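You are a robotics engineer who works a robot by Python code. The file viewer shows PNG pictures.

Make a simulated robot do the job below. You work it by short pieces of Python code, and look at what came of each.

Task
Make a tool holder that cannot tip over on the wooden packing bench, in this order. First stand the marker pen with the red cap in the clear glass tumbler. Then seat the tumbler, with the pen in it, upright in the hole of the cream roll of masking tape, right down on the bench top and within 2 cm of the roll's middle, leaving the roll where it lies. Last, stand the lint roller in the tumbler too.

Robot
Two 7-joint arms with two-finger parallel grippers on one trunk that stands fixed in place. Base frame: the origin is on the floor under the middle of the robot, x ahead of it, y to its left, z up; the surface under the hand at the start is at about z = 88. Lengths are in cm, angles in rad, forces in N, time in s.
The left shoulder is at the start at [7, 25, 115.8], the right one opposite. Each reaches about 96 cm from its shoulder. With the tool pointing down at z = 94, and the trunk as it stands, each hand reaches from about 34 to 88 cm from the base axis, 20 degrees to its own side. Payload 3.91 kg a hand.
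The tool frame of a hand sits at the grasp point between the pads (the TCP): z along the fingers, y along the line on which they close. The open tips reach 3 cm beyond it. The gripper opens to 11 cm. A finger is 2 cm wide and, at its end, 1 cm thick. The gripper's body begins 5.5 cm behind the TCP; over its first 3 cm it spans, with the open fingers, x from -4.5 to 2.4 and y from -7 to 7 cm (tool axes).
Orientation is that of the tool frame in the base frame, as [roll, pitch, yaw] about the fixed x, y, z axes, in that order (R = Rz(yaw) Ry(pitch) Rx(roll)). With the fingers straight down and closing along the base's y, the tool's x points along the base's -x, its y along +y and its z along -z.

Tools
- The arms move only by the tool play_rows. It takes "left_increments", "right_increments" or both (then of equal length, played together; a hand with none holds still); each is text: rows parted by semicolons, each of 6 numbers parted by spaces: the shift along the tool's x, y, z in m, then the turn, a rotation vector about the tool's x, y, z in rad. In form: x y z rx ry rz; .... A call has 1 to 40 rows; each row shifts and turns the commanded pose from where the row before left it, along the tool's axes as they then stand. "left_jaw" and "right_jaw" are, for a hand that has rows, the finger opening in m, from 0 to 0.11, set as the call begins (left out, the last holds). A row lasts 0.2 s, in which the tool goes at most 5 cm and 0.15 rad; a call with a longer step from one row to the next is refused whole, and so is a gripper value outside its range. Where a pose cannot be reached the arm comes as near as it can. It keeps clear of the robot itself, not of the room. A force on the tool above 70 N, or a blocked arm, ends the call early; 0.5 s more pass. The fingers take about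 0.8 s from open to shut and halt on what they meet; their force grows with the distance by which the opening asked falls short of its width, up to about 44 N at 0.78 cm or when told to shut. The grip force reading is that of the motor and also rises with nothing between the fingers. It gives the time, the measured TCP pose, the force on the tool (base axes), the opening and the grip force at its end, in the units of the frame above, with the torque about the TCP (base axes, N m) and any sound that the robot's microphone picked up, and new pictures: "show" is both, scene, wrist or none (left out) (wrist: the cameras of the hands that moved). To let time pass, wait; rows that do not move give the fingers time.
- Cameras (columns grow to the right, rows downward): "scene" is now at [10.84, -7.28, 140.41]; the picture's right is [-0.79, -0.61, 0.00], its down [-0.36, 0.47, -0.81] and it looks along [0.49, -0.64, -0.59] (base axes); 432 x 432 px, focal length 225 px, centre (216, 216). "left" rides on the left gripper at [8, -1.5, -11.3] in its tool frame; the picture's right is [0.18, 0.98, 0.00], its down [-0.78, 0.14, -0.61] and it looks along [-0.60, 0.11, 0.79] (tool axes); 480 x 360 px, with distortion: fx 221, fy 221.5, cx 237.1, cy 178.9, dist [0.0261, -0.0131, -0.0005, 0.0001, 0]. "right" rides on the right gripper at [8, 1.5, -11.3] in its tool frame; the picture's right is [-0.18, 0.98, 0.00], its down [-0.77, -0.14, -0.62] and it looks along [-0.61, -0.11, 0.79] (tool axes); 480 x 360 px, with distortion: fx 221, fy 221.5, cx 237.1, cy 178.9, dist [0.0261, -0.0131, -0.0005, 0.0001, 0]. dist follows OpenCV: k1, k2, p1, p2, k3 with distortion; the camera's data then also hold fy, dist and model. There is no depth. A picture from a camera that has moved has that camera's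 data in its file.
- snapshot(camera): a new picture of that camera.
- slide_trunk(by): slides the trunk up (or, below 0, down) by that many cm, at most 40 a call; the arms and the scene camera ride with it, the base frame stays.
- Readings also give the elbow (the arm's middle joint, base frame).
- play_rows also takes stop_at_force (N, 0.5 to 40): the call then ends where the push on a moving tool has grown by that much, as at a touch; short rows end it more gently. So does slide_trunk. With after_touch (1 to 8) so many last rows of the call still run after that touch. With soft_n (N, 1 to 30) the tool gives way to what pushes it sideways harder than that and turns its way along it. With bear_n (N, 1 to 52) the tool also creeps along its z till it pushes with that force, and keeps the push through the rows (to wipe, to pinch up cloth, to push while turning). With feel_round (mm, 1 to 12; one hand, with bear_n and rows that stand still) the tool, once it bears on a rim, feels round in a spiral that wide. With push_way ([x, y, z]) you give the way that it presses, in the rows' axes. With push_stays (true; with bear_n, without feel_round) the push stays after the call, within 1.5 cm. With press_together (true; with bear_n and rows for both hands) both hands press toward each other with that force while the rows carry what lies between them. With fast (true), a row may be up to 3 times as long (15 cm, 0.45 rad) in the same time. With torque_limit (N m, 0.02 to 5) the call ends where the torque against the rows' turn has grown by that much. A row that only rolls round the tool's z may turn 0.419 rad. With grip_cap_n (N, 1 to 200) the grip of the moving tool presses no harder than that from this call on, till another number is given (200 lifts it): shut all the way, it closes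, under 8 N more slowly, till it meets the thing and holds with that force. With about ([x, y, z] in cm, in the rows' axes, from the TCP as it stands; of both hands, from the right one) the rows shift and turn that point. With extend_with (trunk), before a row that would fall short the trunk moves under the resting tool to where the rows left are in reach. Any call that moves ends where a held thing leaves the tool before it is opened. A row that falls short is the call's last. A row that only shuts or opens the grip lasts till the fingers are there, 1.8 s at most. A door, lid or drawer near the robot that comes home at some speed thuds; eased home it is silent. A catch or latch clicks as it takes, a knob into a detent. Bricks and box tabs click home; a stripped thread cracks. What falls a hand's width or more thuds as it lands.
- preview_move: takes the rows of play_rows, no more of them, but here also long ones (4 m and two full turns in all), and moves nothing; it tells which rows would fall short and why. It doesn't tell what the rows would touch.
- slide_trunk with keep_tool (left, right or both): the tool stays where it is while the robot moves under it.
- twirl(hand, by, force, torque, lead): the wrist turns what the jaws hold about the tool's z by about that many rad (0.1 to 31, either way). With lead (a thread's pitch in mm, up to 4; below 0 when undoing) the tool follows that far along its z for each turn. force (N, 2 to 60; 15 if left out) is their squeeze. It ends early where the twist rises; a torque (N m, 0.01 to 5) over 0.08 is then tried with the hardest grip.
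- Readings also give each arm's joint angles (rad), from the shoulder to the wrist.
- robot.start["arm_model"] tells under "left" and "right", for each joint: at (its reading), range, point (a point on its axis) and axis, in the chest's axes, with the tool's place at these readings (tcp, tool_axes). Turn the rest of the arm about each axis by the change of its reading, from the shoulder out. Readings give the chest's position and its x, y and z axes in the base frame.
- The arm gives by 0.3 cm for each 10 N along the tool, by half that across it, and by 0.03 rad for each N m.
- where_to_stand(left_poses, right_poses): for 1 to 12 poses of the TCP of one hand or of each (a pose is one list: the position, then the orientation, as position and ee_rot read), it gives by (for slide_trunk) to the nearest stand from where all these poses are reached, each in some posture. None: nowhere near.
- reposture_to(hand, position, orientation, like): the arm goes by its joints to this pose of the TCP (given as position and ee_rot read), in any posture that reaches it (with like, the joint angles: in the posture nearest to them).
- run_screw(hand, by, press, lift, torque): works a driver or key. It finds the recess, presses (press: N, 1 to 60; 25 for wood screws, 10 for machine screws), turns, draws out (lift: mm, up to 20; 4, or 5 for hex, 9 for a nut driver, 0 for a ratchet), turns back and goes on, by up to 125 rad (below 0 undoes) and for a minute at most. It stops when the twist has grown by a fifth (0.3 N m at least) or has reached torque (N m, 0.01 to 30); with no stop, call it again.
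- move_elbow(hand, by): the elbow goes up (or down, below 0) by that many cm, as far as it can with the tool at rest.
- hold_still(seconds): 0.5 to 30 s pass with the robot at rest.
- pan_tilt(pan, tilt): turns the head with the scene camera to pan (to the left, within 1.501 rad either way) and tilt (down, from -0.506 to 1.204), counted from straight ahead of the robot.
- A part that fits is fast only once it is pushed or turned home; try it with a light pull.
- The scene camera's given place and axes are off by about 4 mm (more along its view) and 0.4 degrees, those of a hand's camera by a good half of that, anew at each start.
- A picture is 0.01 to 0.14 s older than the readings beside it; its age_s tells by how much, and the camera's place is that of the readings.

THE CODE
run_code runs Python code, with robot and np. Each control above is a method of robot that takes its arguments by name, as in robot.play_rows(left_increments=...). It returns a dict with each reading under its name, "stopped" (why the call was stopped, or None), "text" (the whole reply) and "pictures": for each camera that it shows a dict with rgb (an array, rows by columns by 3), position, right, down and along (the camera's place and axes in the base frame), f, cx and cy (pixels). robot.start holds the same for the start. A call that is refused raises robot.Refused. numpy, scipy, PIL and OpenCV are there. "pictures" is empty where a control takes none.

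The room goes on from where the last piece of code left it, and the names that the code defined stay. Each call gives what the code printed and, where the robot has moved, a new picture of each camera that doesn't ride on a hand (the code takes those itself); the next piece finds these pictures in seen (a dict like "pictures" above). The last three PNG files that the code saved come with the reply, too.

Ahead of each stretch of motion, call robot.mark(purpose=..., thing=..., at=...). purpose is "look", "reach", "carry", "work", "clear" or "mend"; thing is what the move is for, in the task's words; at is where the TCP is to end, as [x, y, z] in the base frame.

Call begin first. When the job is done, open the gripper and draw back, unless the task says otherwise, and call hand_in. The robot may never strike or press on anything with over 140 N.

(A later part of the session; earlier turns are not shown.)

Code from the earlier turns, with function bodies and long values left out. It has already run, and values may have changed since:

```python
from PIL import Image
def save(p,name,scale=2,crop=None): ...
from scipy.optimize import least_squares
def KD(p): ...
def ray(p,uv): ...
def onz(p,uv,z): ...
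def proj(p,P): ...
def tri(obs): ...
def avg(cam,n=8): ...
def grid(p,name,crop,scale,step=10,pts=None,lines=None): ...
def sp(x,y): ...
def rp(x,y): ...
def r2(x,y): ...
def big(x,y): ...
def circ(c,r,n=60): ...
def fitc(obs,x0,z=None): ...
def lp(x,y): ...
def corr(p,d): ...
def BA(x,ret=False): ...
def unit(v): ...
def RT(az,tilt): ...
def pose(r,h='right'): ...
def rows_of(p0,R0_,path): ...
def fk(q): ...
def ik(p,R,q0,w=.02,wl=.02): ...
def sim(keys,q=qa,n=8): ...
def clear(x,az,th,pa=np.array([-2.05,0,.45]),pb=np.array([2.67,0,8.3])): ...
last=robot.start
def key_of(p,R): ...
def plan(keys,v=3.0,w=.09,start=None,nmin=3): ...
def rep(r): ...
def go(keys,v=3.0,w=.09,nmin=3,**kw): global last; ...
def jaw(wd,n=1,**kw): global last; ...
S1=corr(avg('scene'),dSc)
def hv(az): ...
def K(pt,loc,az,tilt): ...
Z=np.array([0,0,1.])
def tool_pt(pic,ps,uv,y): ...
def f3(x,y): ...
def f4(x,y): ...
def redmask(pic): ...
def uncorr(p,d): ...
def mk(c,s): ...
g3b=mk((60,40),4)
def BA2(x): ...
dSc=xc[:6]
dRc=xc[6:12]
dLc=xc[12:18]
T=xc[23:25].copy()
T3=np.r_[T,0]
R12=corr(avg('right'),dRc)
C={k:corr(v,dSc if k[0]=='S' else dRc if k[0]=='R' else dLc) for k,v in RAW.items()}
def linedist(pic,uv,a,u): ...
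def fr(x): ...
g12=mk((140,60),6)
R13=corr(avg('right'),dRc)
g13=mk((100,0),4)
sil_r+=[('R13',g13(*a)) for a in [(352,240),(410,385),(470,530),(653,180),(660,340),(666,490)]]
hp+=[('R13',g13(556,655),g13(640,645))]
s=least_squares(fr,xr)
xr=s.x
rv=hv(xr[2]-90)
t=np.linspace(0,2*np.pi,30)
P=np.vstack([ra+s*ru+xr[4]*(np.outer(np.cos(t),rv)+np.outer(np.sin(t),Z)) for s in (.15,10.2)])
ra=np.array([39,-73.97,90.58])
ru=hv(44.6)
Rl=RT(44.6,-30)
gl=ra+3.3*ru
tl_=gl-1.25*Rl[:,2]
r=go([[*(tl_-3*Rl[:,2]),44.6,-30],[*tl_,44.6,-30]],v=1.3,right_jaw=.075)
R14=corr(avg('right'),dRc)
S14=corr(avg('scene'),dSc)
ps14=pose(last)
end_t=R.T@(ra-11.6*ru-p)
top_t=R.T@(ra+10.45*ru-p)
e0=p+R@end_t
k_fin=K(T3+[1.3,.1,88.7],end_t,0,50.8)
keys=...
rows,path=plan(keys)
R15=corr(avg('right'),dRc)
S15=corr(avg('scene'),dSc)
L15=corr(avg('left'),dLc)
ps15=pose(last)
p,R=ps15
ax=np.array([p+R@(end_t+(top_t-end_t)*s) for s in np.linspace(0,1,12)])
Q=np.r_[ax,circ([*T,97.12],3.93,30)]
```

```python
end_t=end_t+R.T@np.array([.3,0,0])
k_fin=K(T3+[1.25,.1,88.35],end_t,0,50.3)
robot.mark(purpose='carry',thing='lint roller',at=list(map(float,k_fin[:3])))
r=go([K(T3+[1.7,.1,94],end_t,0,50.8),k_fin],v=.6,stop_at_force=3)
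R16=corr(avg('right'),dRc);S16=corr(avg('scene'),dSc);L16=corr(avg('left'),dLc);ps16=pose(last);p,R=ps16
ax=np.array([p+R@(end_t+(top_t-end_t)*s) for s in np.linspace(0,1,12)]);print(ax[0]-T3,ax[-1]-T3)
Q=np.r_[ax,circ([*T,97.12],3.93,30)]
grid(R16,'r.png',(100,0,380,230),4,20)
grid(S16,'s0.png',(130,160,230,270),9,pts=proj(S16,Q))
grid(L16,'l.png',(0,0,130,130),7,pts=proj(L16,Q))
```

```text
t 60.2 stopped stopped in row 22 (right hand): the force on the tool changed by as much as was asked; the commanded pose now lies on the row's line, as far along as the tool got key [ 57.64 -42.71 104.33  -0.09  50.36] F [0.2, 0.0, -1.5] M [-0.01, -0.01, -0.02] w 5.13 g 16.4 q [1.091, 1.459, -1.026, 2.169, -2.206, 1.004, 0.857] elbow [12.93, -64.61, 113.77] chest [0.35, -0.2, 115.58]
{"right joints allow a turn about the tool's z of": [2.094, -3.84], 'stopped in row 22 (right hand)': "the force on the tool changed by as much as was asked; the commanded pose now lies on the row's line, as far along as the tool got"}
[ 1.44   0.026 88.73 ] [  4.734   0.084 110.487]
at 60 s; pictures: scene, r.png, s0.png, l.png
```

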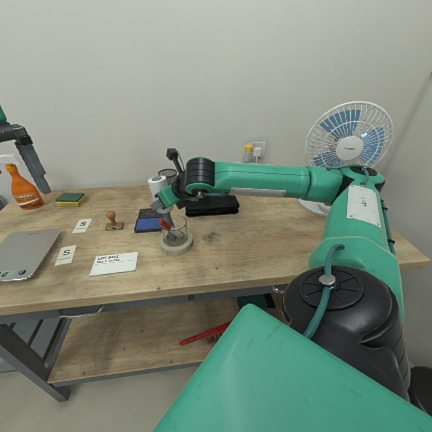

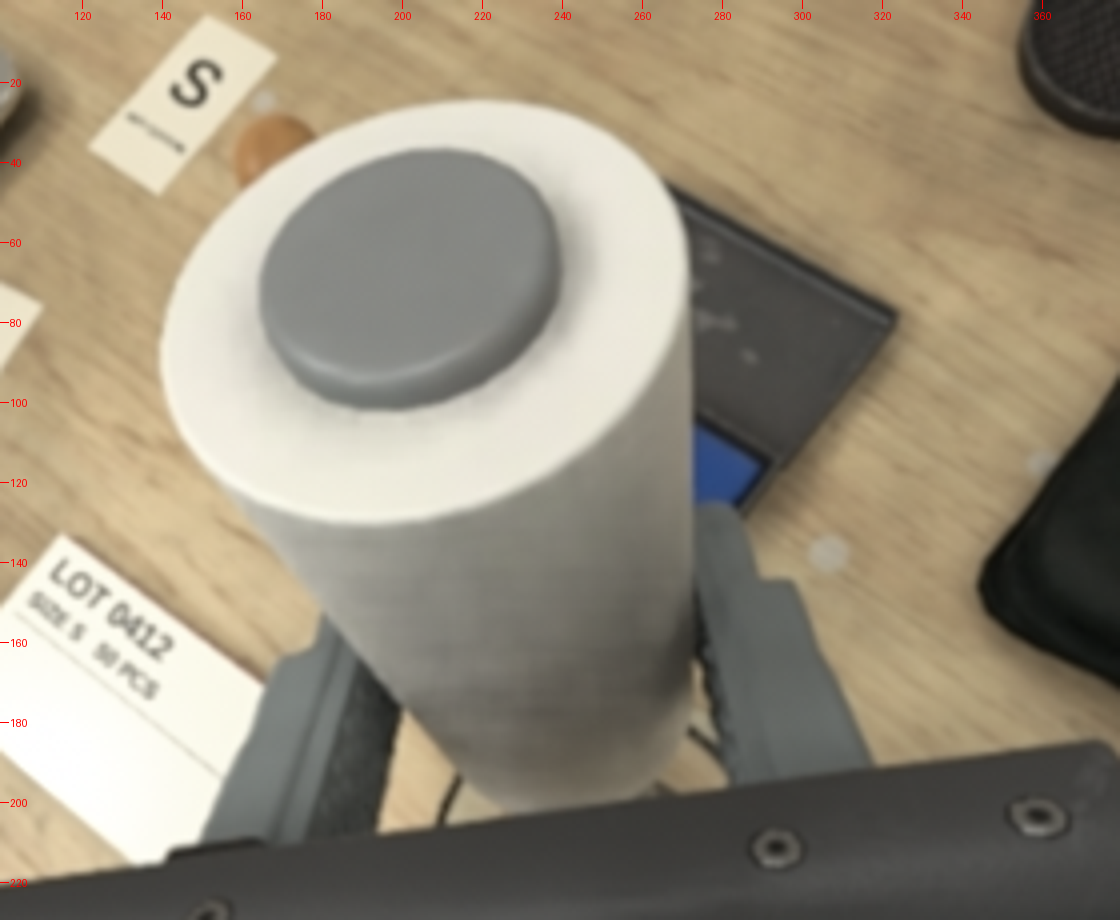

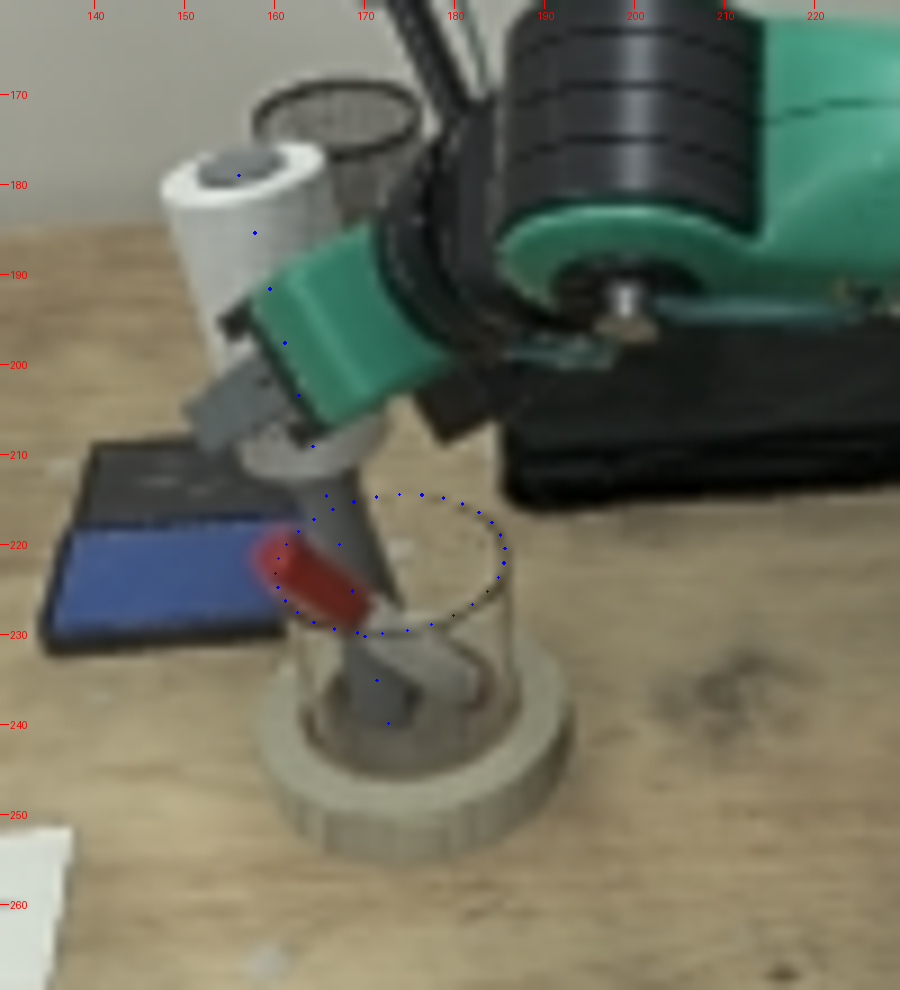

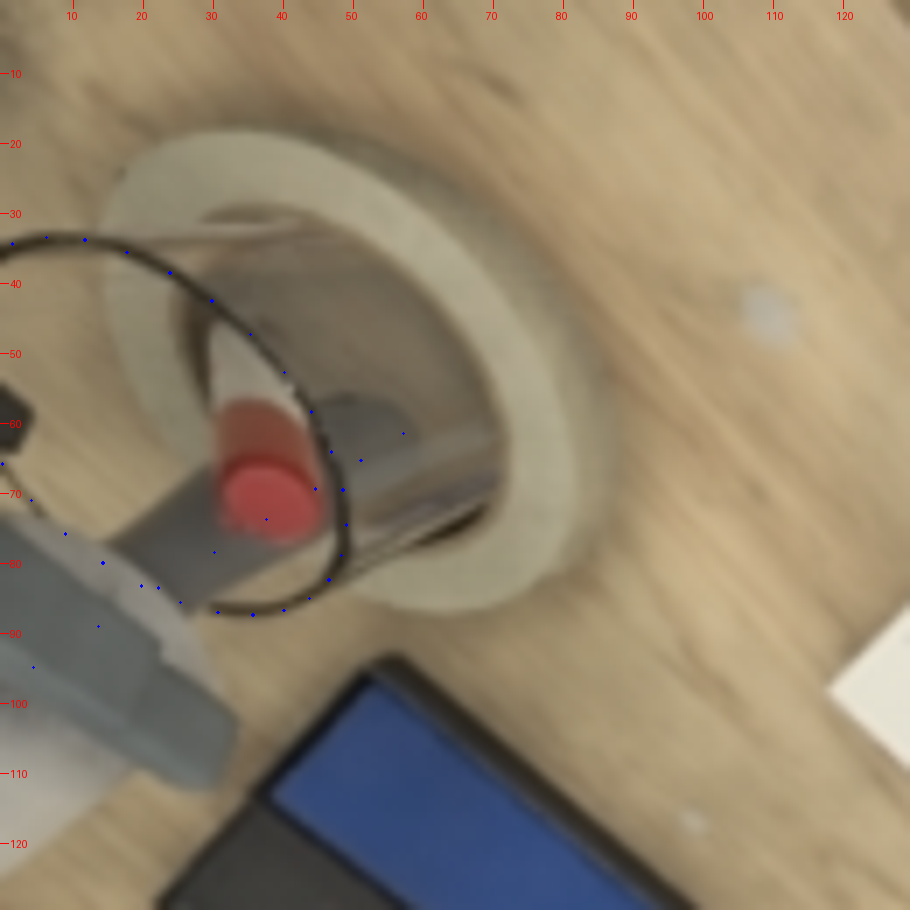

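```python
p,R=pose(last); away=p-12*R[:,2]+3*Z
robot.mark(purpose='clear',thing='lint roller',at=away.tolist())
jaw(.064,n=3)
R17=corr(avg('right'),dRc);S17=corr(avg('scene'),dSc);L17=corr(avg('left'),dLc)
grid(R17,'r.png',(100,0,380,230),4,20)
grid(S17,'s0.png',(120,160,230,270),8,pts=proj(S17,Q))
grid(L17,'l.png',(0,0,130,160),6,pts=proj(L17,Q))
```

```text
t 61.1 stopped None key [ 57.61 -42.69 104.29   0.    50.36] F [-0.2, -0.6, -0.9] M [0.03, -0.01, 0.02] w 6.41 g 0.0 q [1.089, 1.459, -1.026, 2.169, -2.206, 1.004, 0.857] elbow [13.16, -64.67, 113.61] chest [0.34, -0.19, 115.59]
{'left_mean force': [0.14, 0.2, 0.19], 'right_mean force': [0.07, -0.1, -0.43], "right joints allow a turn about the tool's z of": [2.094, -3.84]}
at 61 s; pictures: scene, r.png, s0.png, l.png
```

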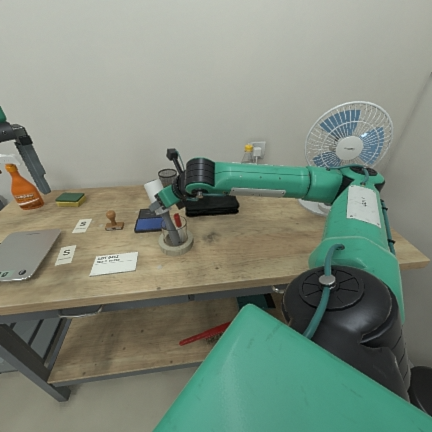

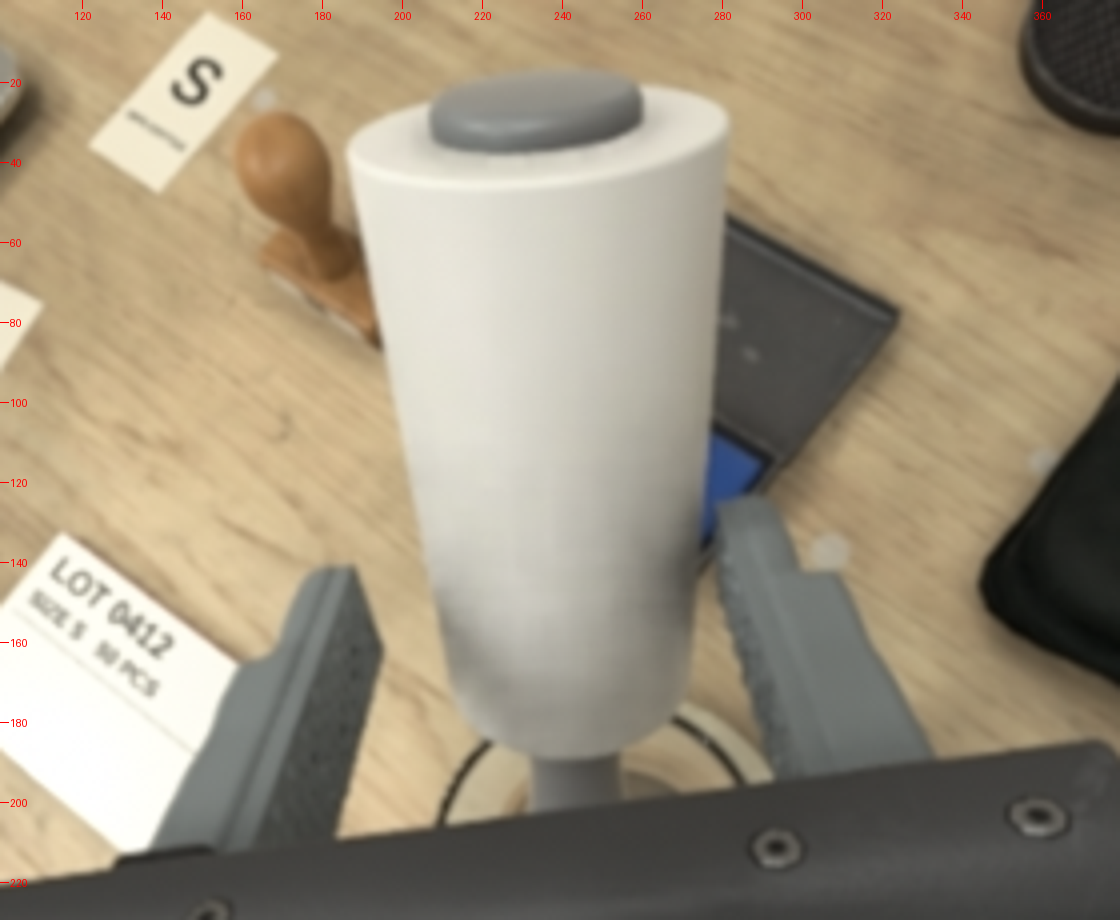

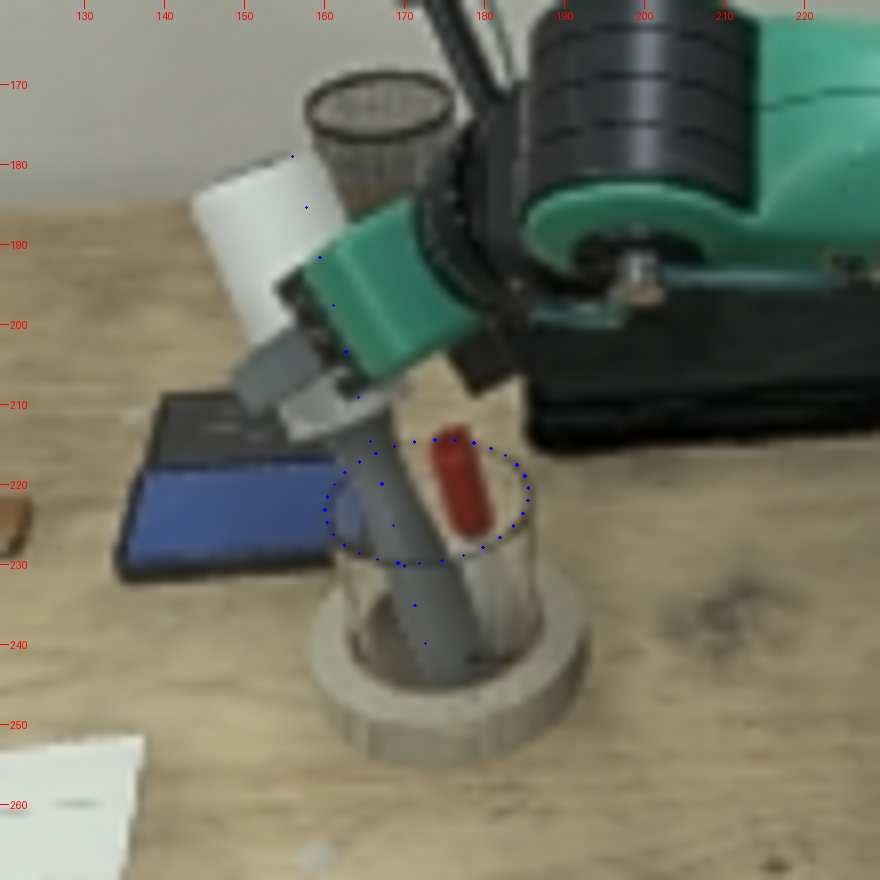

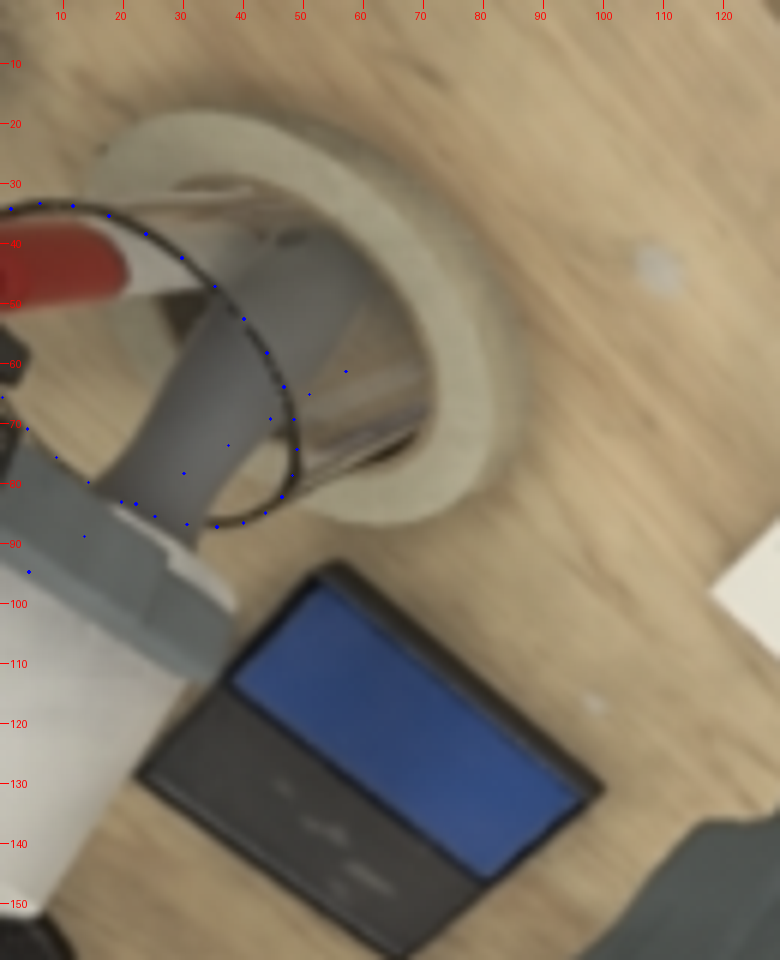

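```python
robot.mark(purpose='clear',thing='lint roller',at=away.tolist())
go([[*(p-4*R[:,2]+.3*Z),0,50.3],[*away,0,47]],v=1.8,right_jaw=.10)
R18=corr(avg('right'),dRc);S18=corr(avg('scene'),dSc);L18=corr(avg('left'),dLc)
Q=np.r_[circ([*T,97.12],3.93,30),circ([*T,90.5],5.66,30)]
grid(R18,'r.png',(100,0,380,260),4,20)
grid(S18,'s0.png',(120,160,230,270),8,pts=proj(S18,Q))
grid(L18,'l.png',(0,0,130,160),6,pts=proj(L18,Q))
```

```text
t 63.7 stopped None key [ 48.25 -42.72 115.04  -0.04  47.33] F [0.1, -0.8, 0.9] M [0.02, -0.01, 0.01] w 10.01 g 0.0 q [1.236, 1.632, -0.824, 2.323, -1.822, 1.229, 0.763] elbow [6.74, -65.01, 117.41] chest [0.33, -0.21, 115.64]
{"right joints allow a turn about the tool's z of": [2.269, -3.665]}
at 64 s; pictures: scene, r.png, s0.png, l.png
```

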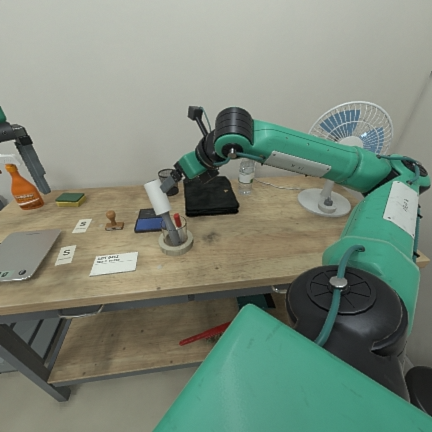

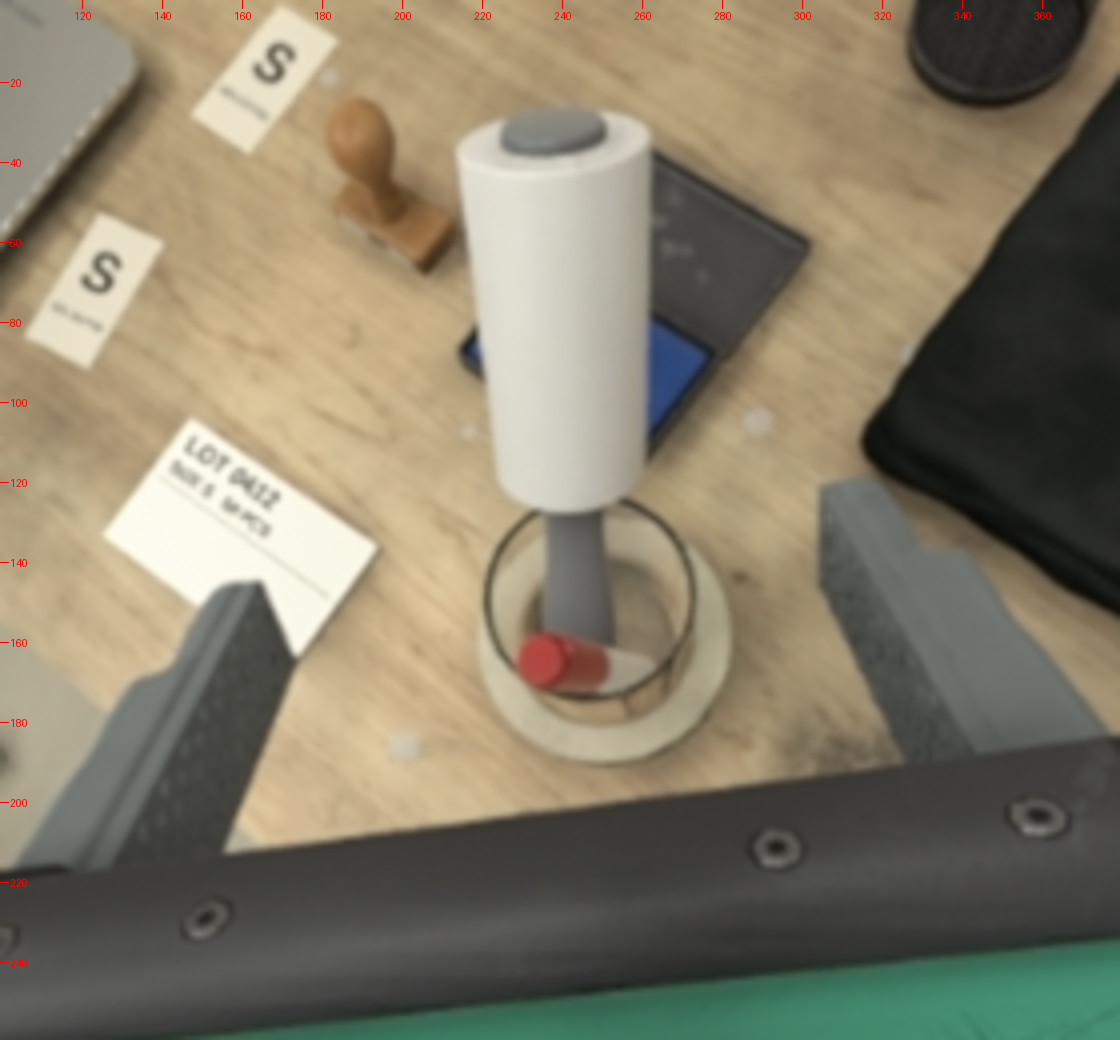

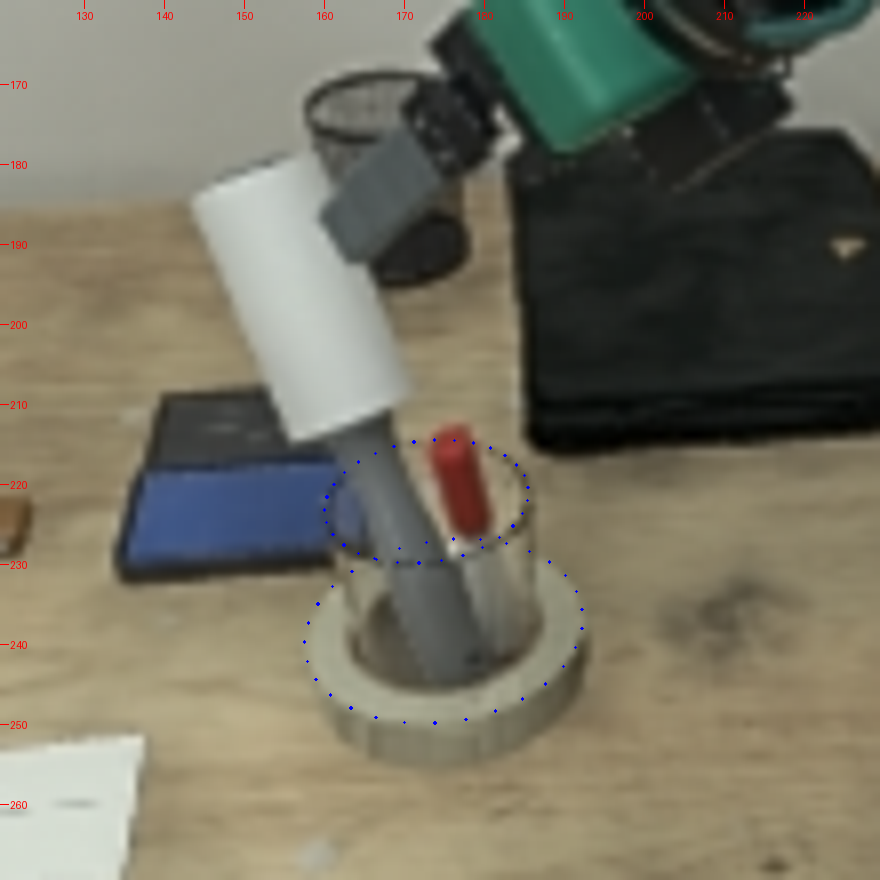

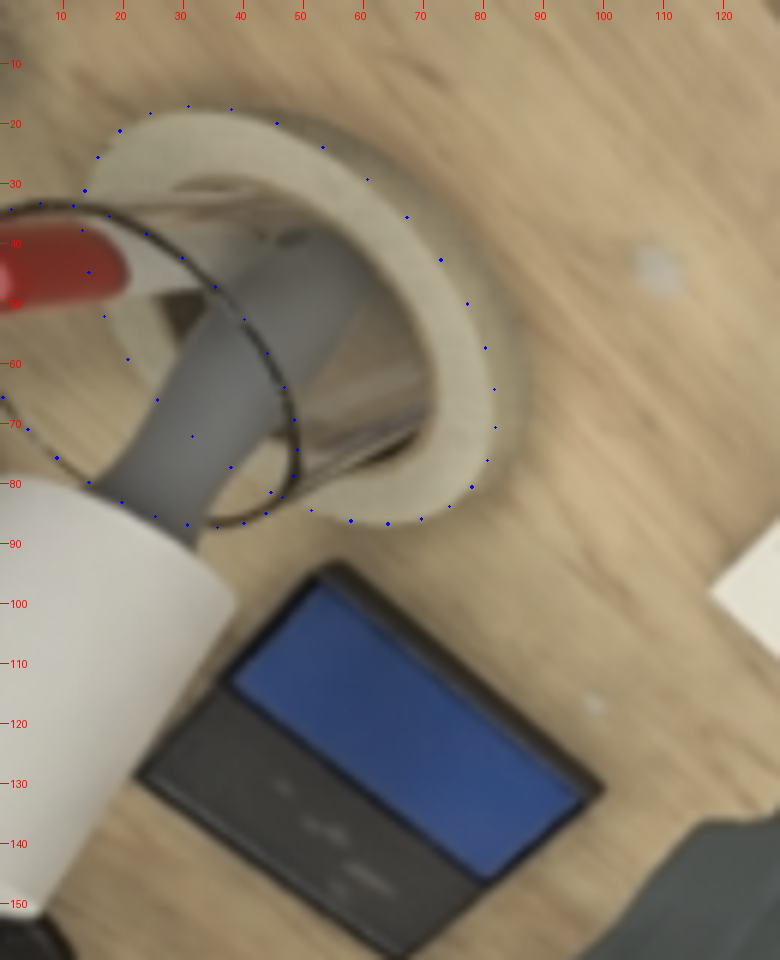

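```python
g18=mk((100,0),4);s18=mk((120,160),8);l18=mk((0,0),6)
X,e=tri([(R18,g18(541,658)),(S18,s18(451,440)),(L18,l18(-14,278))]);print('pen top',X-T3,e)
X2,e=tri([(R18,g18(554,140)),(S18,s18(252,180))]);print('roller top',X2-T3,e,'lean',np.degrees(np.arctan2(X2[0]-T[0]+2.3,X2[2]-88.8)))
print('rim',fitc([(R18,[g18(*a) for a in [(487,598),(505,540),(660,522),(693,595),(668,665),(590,697),(505,655)]])],[*T,97.12,3.9],z=97.12))
print('tape',fitc([(R18,[g18(*a) for a in [(479,650),(520,730),(608,763),(695,725),(732,635),(712,567)]])],[*T,90.5,5.6],z=90.5),T)
Image.fromarray(np.vstack([S1['rgb'][130:310],S18['rgb'][130:310]])).resize((1296,1080),Image.LANCZOS).save('cmp.png')
```

```text
pen top [ -3.414   1.526 102.264] [array([ 0.5, -0.3]), array([-0.5,  0.2]), array([-1.2, -1.1])]
roller top [  9.175  -1.123 107.626] [array([0.1, 0.2]), array([-0.1, -0.1])] lean 31.362788686687185
rim (array([ 54.795, -42.614,  97.12 ,   3.838]), np.float64(0.050046524275745984))
tape (array([ 54.904, -42.66 ,  90.5  ,   5.622]), np.float64(0.029039681194007957)) [ 54.928 -42.779]
at 64 s; pictures: cmp.png
```

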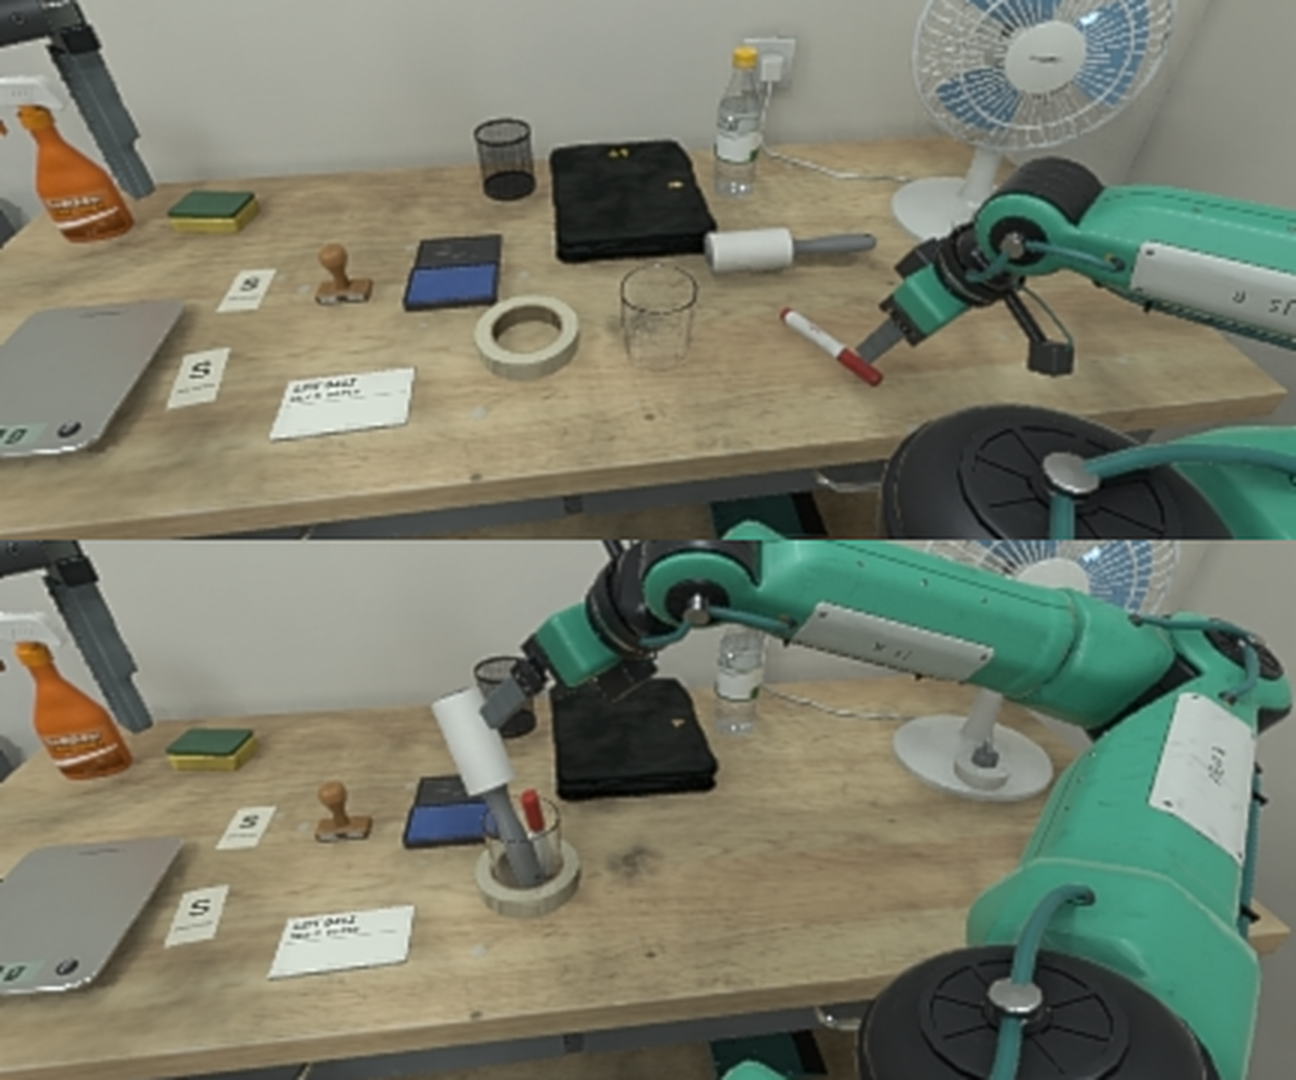

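Request:
hand_in()

```text
Handed in.
```

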